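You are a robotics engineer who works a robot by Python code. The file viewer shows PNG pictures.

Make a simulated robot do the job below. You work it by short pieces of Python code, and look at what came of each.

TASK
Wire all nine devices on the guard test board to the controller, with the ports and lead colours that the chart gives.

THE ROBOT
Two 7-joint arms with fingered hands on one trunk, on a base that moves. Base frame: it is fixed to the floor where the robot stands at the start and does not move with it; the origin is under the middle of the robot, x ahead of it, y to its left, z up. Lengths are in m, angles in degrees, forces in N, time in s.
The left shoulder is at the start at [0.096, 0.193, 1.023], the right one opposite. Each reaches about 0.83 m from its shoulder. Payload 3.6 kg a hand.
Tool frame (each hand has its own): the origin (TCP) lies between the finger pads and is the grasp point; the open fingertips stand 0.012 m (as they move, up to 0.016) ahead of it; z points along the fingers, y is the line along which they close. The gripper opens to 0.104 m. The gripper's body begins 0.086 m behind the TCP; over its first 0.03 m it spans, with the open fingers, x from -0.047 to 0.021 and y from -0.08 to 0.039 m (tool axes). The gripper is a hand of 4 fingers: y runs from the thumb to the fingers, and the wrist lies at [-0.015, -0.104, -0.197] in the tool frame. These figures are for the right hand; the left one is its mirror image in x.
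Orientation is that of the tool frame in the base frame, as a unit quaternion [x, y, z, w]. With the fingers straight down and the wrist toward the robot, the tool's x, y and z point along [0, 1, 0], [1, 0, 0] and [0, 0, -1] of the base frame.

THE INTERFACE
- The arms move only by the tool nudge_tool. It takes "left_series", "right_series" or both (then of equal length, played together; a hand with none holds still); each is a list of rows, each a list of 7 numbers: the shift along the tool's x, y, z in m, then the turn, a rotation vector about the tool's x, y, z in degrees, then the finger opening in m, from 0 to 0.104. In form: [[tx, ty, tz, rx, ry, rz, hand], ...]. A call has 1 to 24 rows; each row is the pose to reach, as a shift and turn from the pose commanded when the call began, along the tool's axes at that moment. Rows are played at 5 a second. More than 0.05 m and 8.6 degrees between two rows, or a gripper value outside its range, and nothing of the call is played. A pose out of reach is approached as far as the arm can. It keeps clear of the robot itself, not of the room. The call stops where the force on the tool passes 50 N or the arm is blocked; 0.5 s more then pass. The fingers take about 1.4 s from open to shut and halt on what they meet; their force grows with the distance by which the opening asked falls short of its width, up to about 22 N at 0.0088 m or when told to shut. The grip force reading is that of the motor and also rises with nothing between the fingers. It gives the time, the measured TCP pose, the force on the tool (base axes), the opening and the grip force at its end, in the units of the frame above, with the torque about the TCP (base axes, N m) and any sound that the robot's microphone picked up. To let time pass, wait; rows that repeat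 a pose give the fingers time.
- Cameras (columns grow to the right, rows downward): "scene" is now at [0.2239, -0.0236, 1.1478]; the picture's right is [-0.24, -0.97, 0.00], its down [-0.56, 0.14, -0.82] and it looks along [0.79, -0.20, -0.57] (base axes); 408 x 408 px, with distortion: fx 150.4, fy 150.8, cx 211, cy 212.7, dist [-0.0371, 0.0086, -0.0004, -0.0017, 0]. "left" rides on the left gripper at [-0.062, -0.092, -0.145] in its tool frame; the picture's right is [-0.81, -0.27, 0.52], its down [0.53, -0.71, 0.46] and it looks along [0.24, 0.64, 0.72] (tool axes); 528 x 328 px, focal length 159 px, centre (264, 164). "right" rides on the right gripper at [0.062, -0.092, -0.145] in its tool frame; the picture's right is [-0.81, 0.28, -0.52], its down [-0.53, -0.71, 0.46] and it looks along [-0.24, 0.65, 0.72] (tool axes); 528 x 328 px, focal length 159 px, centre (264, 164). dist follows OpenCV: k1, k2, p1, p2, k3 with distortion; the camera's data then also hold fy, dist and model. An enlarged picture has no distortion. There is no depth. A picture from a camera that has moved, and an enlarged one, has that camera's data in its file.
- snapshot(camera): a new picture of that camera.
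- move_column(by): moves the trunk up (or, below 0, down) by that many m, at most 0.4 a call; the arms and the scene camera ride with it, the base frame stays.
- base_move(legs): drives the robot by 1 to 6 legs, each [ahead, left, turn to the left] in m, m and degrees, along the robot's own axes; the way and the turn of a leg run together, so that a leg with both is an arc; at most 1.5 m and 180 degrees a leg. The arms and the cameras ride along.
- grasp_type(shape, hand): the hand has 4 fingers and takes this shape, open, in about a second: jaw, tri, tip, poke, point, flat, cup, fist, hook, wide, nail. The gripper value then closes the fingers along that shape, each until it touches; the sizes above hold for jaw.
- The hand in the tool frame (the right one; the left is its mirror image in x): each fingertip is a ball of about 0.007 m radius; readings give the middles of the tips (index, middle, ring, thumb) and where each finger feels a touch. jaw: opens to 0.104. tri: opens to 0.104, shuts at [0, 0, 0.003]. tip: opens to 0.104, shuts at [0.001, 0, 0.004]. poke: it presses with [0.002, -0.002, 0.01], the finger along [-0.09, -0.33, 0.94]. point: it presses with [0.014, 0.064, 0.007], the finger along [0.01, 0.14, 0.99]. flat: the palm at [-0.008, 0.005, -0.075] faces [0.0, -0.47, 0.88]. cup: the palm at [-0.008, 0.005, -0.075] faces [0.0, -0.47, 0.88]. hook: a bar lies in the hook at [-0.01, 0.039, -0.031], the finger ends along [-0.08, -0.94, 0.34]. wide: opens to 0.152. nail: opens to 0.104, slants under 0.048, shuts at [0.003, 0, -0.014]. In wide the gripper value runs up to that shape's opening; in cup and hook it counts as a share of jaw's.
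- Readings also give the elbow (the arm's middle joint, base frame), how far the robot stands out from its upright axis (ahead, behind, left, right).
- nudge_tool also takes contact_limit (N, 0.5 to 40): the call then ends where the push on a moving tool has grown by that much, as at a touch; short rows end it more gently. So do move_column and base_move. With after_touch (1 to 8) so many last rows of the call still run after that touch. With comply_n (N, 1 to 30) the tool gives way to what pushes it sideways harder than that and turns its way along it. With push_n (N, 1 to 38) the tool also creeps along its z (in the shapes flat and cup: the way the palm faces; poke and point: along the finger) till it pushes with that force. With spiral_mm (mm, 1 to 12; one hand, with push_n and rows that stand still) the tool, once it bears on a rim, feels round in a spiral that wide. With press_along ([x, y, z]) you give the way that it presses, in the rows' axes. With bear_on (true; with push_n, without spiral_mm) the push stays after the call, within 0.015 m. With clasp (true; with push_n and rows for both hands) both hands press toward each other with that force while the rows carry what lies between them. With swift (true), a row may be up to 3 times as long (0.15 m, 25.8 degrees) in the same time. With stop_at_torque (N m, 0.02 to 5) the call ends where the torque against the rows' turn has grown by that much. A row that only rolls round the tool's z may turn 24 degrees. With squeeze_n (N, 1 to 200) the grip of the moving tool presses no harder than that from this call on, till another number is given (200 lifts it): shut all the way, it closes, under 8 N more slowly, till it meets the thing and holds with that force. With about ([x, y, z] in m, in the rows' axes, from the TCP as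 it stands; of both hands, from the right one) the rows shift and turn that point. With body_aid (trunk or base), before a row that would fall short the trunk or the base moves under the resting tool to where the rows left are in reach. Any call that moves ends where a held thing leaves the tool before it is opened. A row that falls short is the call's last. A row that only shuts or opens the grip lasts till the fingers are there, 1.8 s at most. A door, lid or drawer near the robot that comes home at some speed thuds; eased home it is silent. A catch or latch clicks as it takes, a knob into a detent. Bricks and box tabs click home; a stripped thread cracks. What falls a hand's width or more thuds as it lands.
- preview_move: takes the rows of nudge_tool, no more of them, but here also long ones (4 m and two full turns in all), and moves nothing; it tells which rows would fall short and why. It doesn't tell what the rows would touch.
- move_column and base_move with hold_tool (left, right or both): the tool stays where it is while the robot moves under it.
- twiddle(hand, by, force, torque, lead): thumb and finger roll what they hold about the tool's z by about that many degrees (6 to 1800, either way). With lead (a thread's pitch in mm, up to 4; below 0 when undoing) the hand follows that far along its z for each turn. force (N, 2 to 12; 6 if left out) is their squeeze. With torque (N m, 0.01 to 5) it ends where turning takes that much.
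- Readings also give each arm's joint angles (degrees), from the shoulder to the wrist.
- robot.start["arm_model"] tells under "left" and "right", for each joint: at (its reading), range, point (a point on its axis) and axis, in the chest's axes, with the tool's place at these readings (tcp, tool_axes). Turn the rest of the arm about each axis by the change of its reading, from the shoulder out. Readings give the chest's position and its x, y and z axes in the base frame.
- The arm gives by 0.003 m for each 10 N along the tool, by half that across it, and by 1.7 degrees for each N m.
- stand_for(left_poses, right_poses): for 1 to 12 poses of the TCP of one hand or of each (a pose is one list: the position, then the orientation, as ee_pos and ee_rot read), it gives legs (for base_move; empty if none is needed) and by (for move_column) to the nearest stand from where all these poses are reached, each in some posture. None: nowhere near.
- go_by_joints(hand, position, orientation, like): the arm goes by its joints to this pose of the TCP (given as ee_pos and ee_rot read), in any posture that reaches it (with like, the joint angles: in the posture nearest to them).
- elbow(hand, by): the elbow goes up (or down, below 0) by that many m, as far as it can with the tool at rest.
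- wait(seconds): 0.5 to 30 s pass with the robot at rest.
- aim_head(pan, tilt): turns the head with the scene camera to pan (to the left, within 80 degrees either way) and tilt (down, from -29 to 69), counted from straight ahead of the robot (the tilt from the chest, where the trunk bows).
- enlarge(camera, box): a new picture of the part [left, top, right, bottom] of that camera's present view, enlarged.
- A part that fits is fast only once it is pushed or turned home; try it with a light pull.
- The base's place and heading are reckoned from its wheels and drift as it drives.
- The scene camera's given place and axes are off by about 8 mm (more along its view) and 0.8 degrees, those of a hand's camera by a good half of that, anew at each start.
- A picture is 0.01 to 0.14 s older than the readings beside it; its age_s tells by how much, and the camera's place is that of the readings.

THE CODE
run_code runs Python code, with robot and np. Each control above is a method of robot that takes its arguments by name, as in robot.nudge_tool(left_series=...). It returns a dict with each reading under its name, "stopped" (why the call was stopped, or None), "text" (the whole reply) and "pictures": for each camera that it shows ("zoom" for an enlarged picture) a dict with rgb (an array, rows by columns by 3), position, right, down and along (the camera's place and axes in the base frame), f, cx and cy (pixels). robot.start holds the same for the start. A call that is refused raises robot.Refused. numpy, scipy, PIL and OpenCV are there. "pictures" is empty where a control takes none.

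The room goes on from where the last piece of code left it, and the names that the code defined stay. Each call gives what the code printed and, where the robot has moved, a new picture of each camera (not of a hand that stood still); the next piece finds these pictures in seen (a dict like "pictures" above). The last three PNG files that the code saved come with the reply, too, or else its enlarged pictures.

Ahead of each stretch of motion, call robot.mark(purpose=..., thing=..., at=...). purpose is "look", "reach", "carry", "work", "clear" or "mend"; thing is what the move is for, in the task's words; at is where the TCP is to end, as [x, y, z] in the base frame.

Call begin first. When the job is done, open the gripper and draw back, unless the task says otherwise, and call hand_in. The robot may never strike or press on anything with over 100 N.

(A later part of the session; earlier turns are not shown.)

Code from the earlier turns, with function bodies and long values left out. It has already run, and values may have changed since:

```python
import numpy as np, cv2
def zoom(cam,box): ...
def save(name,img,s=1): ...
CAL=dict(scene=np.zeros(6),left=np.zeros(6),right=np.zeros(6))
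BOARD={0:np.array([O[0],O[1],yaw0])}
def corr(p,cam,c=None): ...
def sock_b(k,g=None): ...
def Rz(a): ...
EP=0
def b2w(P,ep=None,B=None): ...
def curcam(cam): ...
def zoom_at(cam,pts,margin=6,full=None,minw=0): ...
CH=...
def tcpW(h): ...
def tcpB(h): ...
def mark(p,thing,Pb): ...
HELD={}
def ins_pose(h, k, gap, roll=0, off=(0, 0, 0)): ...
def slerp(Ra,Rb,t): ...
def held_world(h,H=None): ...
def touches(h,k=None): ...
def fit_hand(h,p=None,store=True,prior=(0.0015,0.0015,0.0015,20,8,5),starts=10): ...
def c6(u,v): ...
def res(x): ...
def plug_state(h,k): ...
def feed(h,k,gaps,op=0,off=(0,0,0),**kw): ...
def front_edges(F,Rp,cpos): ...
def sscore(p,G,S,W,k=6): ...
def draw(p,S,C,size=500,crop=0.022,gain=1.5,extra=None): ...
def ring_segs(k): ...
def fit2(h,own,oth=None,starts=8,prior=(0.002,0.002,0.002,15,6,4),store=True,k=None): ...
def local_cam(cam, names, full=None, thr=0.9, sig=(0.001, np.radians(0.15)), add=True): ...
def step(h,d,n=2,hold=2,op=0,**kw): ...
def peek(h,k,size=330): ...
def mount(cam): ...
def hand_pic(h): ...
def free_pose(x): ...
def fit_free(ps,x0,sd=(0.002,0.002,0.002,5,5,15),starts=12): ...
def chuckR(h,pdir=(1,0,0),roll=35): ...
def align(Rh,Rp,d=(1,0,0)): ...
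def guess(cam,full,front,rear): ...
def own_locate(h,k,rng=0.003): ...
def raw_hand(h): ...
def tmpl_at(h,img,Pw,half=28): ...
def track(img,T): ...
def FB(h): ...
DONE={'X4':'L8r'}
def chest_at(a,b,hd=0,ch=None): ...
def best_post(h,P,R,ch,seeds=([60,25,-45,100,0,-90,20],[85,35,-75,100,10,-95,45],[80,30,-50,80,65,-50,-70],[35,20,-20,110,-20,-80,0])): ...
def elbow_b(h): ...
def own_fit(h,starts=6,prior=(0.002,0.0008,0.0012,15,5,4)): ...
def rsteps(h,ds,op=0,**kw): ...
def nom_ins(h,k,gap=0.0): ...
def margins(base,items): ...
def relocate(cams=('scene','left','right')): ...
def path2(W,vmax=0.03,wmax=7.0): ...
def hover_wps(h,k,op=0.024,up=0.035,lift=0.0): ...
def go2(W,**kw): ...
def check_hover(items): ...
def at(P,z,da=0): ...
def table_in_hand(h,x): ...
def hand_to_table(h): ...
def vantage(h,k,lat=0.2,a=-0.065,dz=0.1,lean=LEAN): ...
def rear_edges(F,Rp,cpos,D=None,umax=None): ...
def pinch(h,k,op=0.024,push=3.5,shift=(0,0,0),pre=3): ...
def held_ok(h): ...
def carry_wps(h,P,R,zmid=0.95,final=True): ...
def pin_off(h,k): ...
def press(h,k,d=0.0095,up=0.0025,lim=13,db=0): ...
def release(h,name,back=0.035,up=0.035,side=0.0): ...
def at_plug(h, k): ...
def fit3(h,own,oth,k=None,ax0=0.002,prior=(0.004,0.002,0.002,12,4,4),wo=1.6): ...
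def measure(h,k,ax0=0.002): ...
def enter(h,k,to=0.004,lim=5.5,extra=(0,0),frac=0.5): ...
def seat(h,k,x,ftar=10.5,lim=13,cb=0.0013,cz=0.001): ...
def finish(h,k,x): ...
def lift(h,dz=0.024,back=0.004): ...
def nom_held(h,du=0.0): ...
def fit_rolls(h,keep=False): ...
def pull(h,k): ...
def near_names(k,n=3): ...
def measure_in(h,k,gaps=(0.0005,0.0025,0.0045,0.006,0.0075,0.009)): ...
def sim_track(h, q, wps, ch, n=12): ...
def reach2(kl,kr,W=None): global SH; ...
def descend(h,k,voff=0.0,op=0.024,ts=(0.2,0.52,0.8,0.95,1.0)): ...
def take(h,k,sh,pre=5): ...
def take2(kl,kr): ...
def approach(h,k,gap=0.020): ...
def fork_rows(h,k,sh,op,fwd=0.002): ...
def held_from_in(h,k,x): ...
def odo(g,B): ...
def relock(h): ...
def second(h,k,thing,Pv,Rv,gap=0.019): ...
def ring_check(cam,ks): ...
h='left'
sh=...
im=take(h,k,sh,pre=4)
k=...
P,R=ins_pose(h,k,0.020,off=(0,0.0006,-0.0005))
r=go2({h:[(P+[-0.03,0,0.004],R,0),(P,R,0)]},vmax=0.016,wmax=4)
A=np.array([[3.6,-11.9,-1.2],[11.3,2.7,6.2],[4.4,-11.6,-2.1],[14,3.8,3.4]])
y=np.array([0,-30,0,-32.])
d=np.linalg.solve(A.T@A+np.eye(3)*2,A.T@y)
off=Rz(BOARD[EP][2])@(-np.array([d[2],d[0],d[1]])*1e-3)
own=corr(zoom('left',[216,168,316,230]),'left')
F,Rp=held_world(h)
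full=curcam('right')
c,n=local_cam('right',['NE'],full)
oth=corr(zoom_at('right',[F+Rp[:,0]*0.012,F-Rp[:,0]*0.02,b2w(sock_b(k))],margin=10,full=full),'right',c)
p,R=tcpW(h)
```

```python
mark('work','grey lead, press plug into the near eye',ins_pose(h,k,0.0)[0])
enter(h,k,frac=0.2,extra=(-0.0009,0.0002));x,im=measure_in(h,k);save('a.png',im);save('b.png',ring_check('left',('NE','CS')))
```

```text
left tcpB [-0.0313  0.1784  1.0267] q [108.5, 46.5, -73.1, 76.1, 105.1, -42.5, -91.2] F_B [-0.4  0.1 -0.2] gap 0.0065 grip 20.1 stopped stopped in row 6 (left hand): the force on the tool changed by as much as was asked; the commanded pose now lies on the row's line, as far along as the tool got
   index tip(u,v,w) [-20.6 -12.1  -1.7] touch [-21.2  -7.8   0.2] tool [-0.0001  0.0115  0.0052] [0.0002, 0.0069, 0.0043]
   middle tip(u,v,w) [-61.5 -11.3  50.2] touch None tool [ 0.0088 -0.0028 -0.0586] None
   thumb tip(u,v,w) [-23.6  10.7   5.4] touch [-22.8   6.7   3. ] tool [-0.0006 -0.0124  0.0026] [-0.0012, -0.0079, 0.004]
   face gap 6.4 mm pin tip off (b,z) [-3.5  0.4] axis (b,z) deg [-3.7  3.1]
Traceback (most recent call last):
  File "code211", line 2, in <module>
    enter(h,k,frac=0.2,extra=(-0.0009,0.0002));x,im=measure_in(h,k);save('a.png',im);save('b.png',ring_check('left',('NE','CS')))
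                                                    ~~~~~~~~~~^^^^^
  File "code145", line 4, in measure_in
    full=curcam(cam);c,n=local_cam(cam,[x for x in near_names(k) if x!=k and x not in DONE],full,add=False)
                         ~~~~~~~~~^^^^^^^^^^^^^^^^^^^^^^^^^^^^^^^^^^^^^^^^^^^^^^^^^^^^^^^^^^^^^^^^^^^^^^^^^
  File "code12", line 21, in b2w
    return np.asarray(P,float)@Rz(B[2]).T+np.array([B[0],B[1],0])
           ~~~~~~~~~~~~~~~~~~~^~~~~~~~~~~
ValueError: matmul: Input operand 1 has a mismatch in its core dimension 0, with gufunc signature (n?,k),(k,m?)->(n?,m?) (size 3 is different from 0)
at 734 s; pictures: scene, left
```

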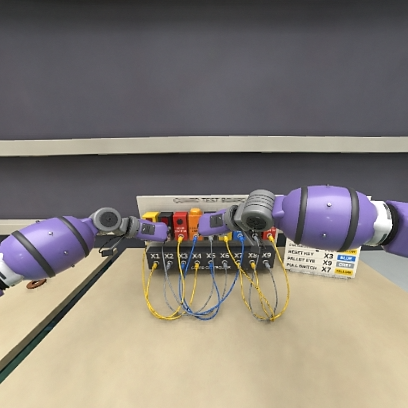

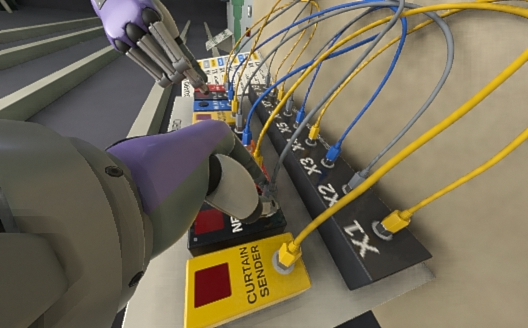

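```python
_local_cam=local_cam
def local_cam(cam,names,*a,**kw):
    if not names: return (CR_ if cam=='right' else CAL[cam]).copy(),0
    return _local_cam(cam,names,*a,**kw)
CR_=c.copy()
x,im=measure_in(h,k);save('a.png',im);save('b.png',ring_check('left',('NE','CS')))
```

```text
in-hole fit 1.06 gap 6.0 yaw 1.7 pitch 3.2 roll -21 [-0.1 -0. ]
   in-hole fit 1.06 gap 6.0 yaw 1.8 pitch 3.2 roll -21 [-0.1 -0. ]
   in-hole fit 0.97 gap 4.6 yaw 3.3 pitch 4.6 roll -19 [0.  0.5]
NE px per mm b,z,a [[3.6, 10.9], [-11.9, 2.5], [-1.4, 6.6]]
CS px per mm b,z,a [[4.5, 13.7], [-11.5, 3.6], [-2.4, 3.8]]
at 734 s; pictures: a.png, b.png
```

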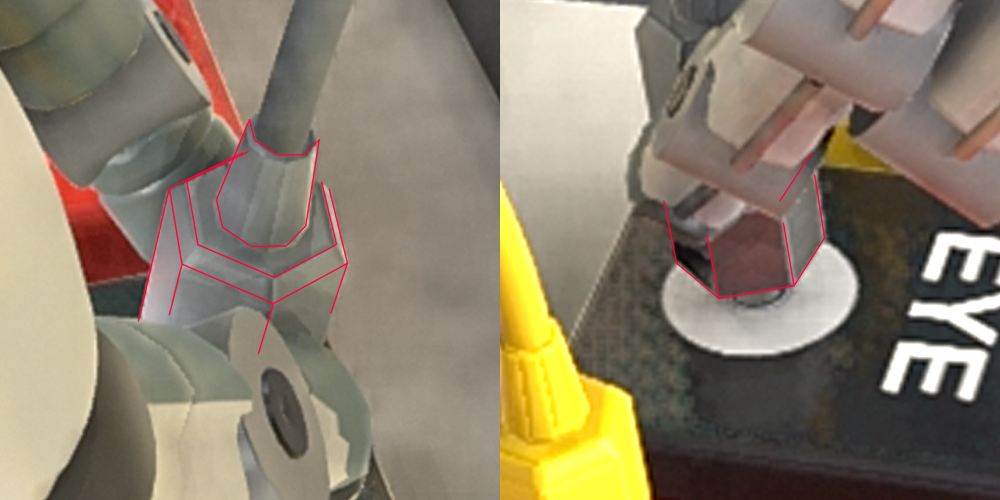

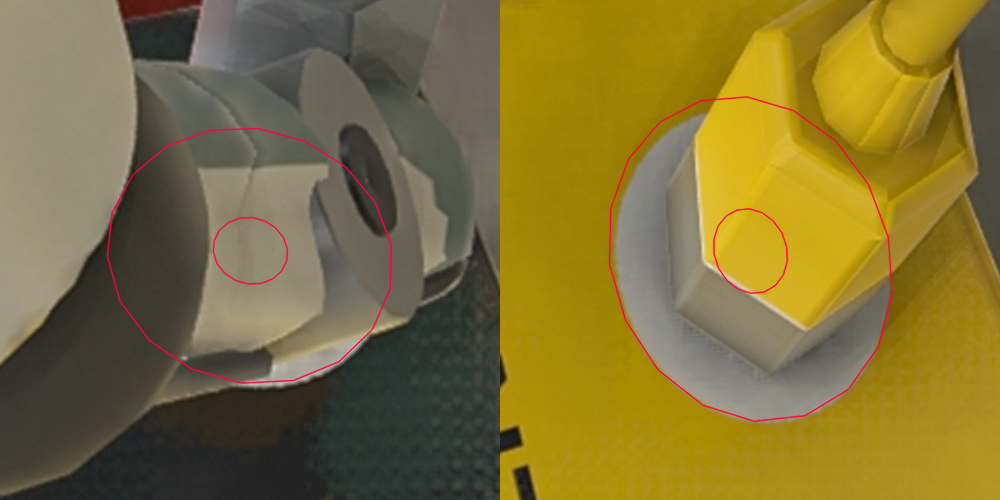

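```python
x2=x.copy();x2[0]=0.0063;x2[1]=1.5;x2[2]=2.3
ok,x=finish(h,k,x2);print(ok)
```

```text
seat [11.4  2.4  2.4]
>>> heard: snap
left tcpB [-0.0232  0.1797  1.0285] q [108.5, 44.6, -72.1, 72.5, 106.2, -44.1, -93.5] F_B [-10.4  -0.8  -1.5] gap 0.0071 grip 22.9 stopped None
   index tip(u,v,w) [-21.8 -12.   -1.8] touch [-21.8  -9.1   0.3] tool [-0.001   0.0114  0.0045] [0.0, 0.0081, 0.0036]
   middle tip(u,v,w) [-61.5 -11.3  50.2] touch None tool [ 0.0088 -0.0028 -0.0586] None
   thumb tip(u,v,w) [-24.2  10.5   5.5] touch [-25.2   5.4   2.6] tool [-0.0009 -0.0122  0.002 ] [-0.0029, -0.0066, 0.0023]
left tcpB [-0.0265  0.1803  1.0262] q [108.2, 45.7, -72.3, 74.6, 105.1, -42.9, -92.1] F_B [ 4.2  0.3 -0.5] gap 0.0065 grip 22.2 stopped None
pull 4.2 N
   in-hole fit 1.04 gap 0.7 yaw -0.4 pitch 3.4 roll -16 [-0.3  0.5]
   in-hole fit 0.82 gap 9.3 yaw -12.2 pitch -11.2 roll -13 [-0.5  0.3]
   in-hole fit 0.82 gap 7.3 yaw 9.6 pitch -10.7 roll -14 [-0.3 -0.3]
True
at 737 s; pictures: scene, left, a.png
```

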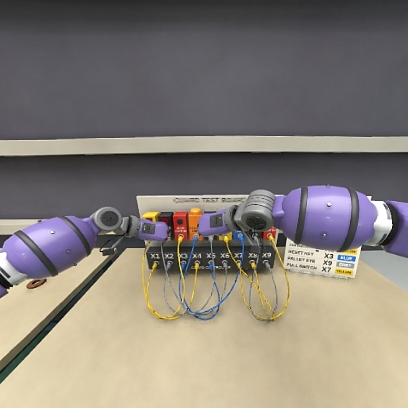

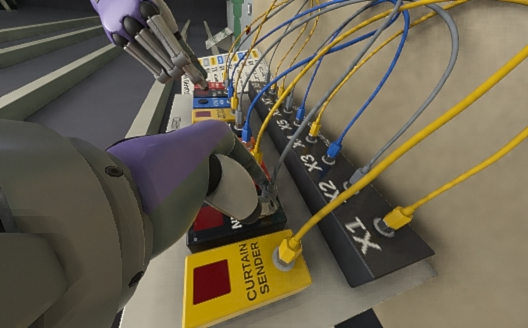

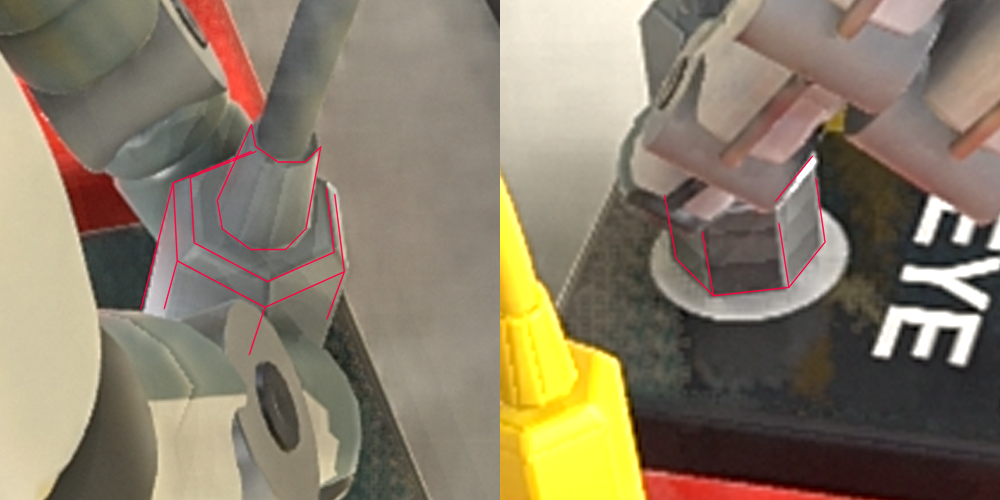

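```python
release('left','grey lead, plug in the near eye',back=0.05,up=0.04);DONE['NE']='L6l'
pl,Rl=tcpB('left');pr,Rr=tcpB('right')
Pl=np.array([-0.22,0.36,1.08]);Pr=np.array([-0.22,-0.34,1.09])
mark('clear','guard test board',Pl)
r=go2({'left':[(np.array([-0.15,0.24,1.085]),Rl,0.05),(Pl,Rl,0.09)],'right':[(np.array([-0.16,-0.12,1.095]),Rr,0.05),(Pr,Rr,0.09)]})
save('a.png',zoom('scene',[125,180,305,360])['rgb'],3)
save('b.png',zoom('scene',[285,185,370,285])['rgb'],2)
print(len(DONE),CH)
```

```text
left tcpB [-0.0786  0.1804  1.0658] q [111.9, 54.3, -73.7, 90.2, 100.9, -43.4, -80.0] F_B [0.9 0.1 0. ] gap 0.0291 grip 0.0 stopped None
left tcpB [-0.217   0.3609  1.0811] q [105.6, 89.9, -66.7, 101.9, 129.9, -52.6, -107.7] F_B [-0.1 -0.6 -0.4] gap 0.0939 grip 0.0 stopped None
right tcpB [-0.2214 -0.3398  1.0886] q [132.2, 91.0, -92.2, 109.2, 124.0, -47.3, -99.3] F_B [-0.6 -0.1  0.6] gap 0.0905 grip 0.0 stopped None
  elbow left [-0.6366  0.5003  1.1688] err [3.  0.9 1.1]
  elbow right [-0.645  -0.5075  1.1654] err [-1.4  0.2 -1.4]
18 [('CS', 'X4', 'Y'), ('NE', 'X6', 'G'), ('DS', 'X1', 'Y'), ('BL', 'X5', 'B'), ('FE', 'X2', 'G'), ('CR', 'X8', 'Y'), ('RK', 'X3', 'B'), ('PE', 'X9', 'G'), ('PS', 'X7', 'Y')]
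at 743 s; pictures: scene, right, left, a.png, b.png
```

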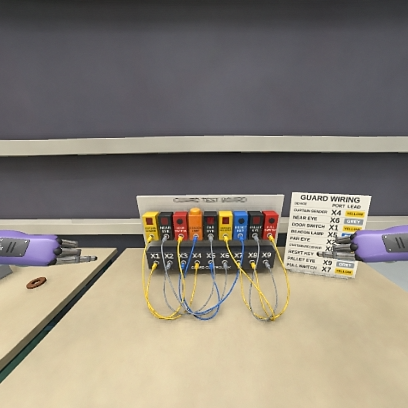

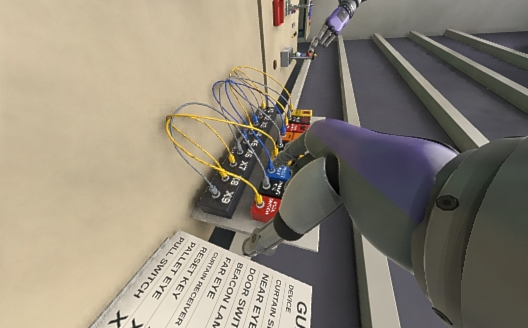

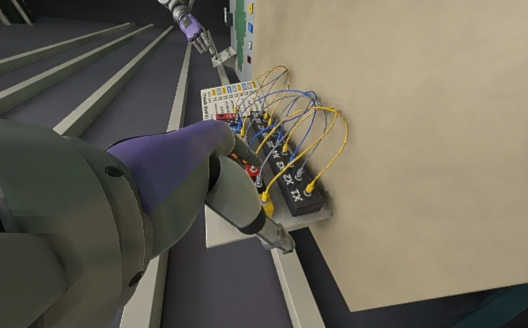

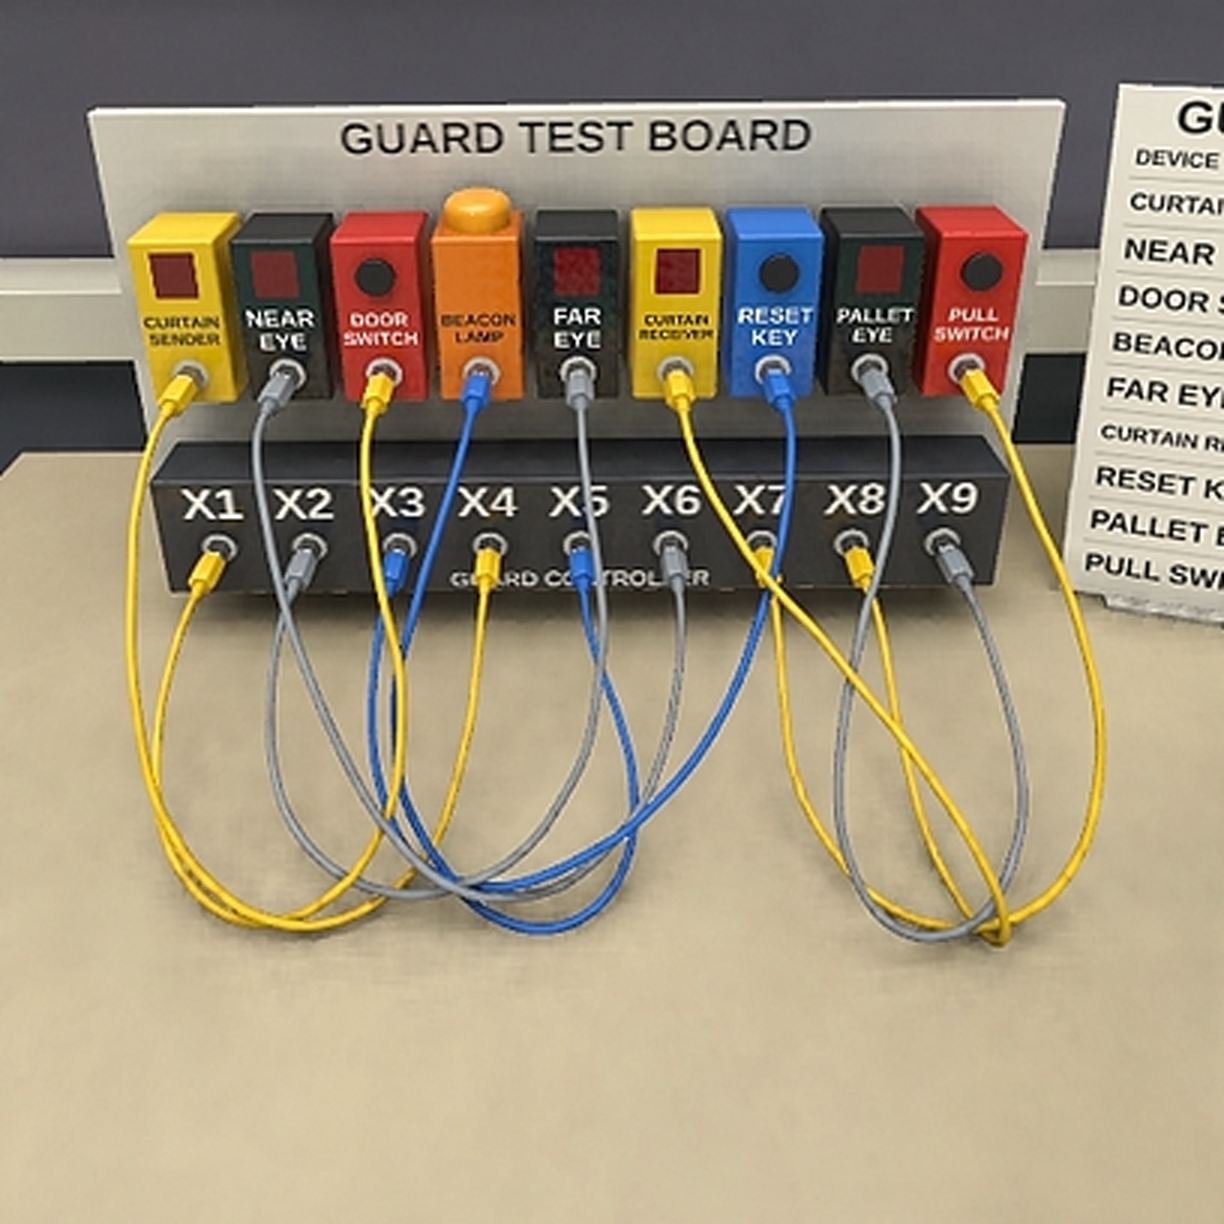

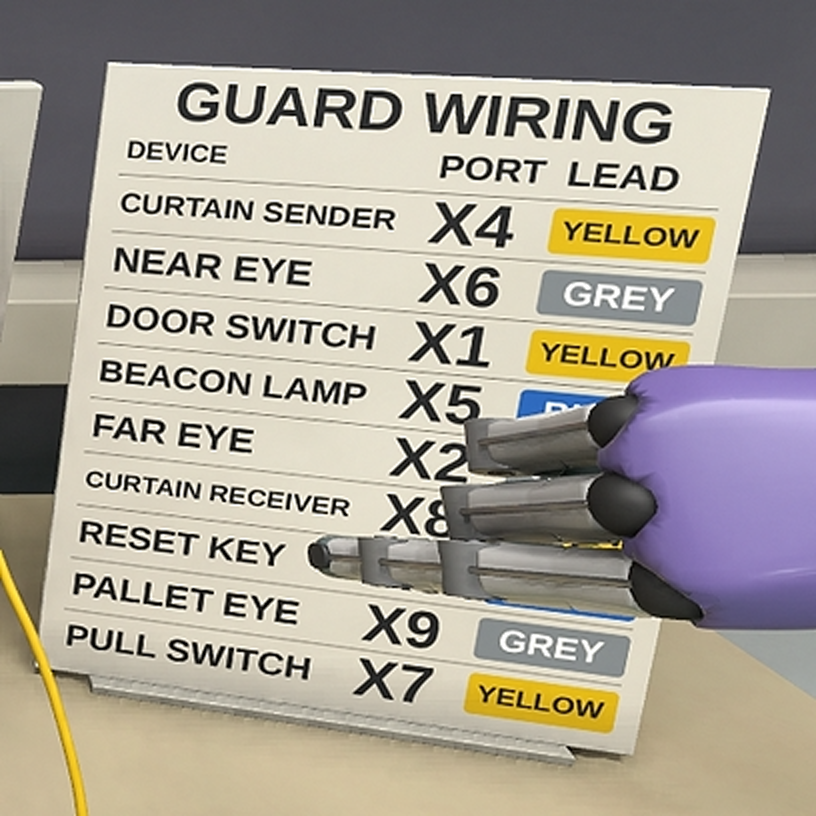

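```python
from PIL import Image
r = robot.snapshot(camera="scene")
p = r["pictures"]["scene"]
Image.fromarray(np.asarray(p["rgb"]).astype(np.uint8)).resize((1020,1020), Image.LANCZOS).save("final_scene.png")
z = robot.enlarge(camera="scene", box=[110,110,310,310])
Image.fromarray(np.asarray(z["pictures"]["zoom"]["rgb"]).astype(np.uint8)).save("final_zoom.png")
print(r["text"][:1500])
print(DONE)
```

```text
taken
{'X4': 'L8r', 'X6': 'L6r', 'X5': 'L5r', 'BL': 'L5l', 'X8': 'L9l', 'X9': 'L7r', 'PE': 'L7l', 'X7': 'L4l', 'PS': 'L4r', 'X3': 'L3l', 'RK': 'L3r', 'CR': 'L9r', 'X2': 'L1l', 'FE': 'L1r', 'X1': 'L2l', 'DS': 'L2r', 'CS': 'L8l', 'NE': 'L6l'}
at 743 s; pictures: final_scene.png, final_zoom.png
```

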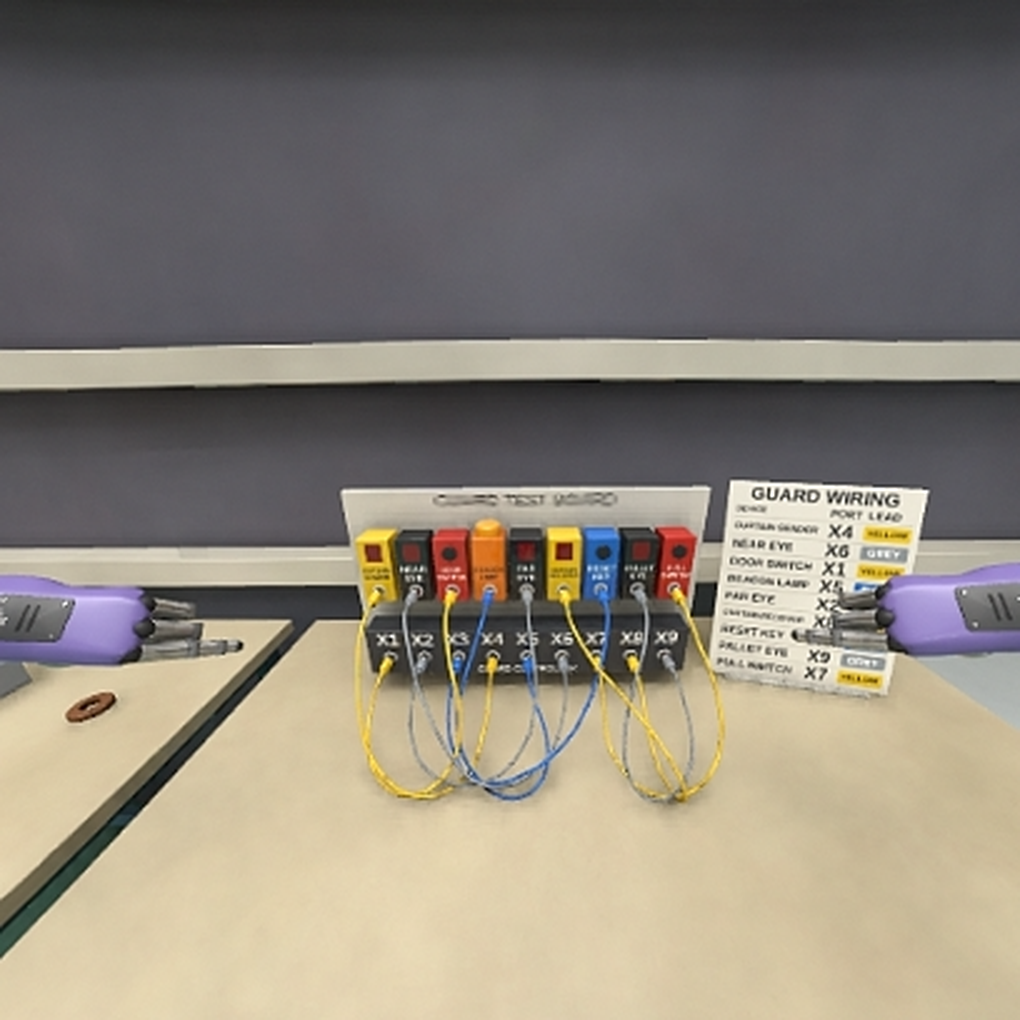

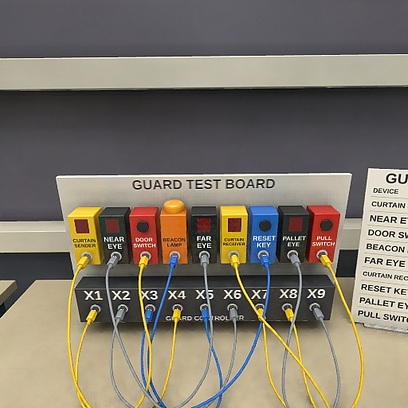

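Request:
hand_in()

```text
Handed in.
```

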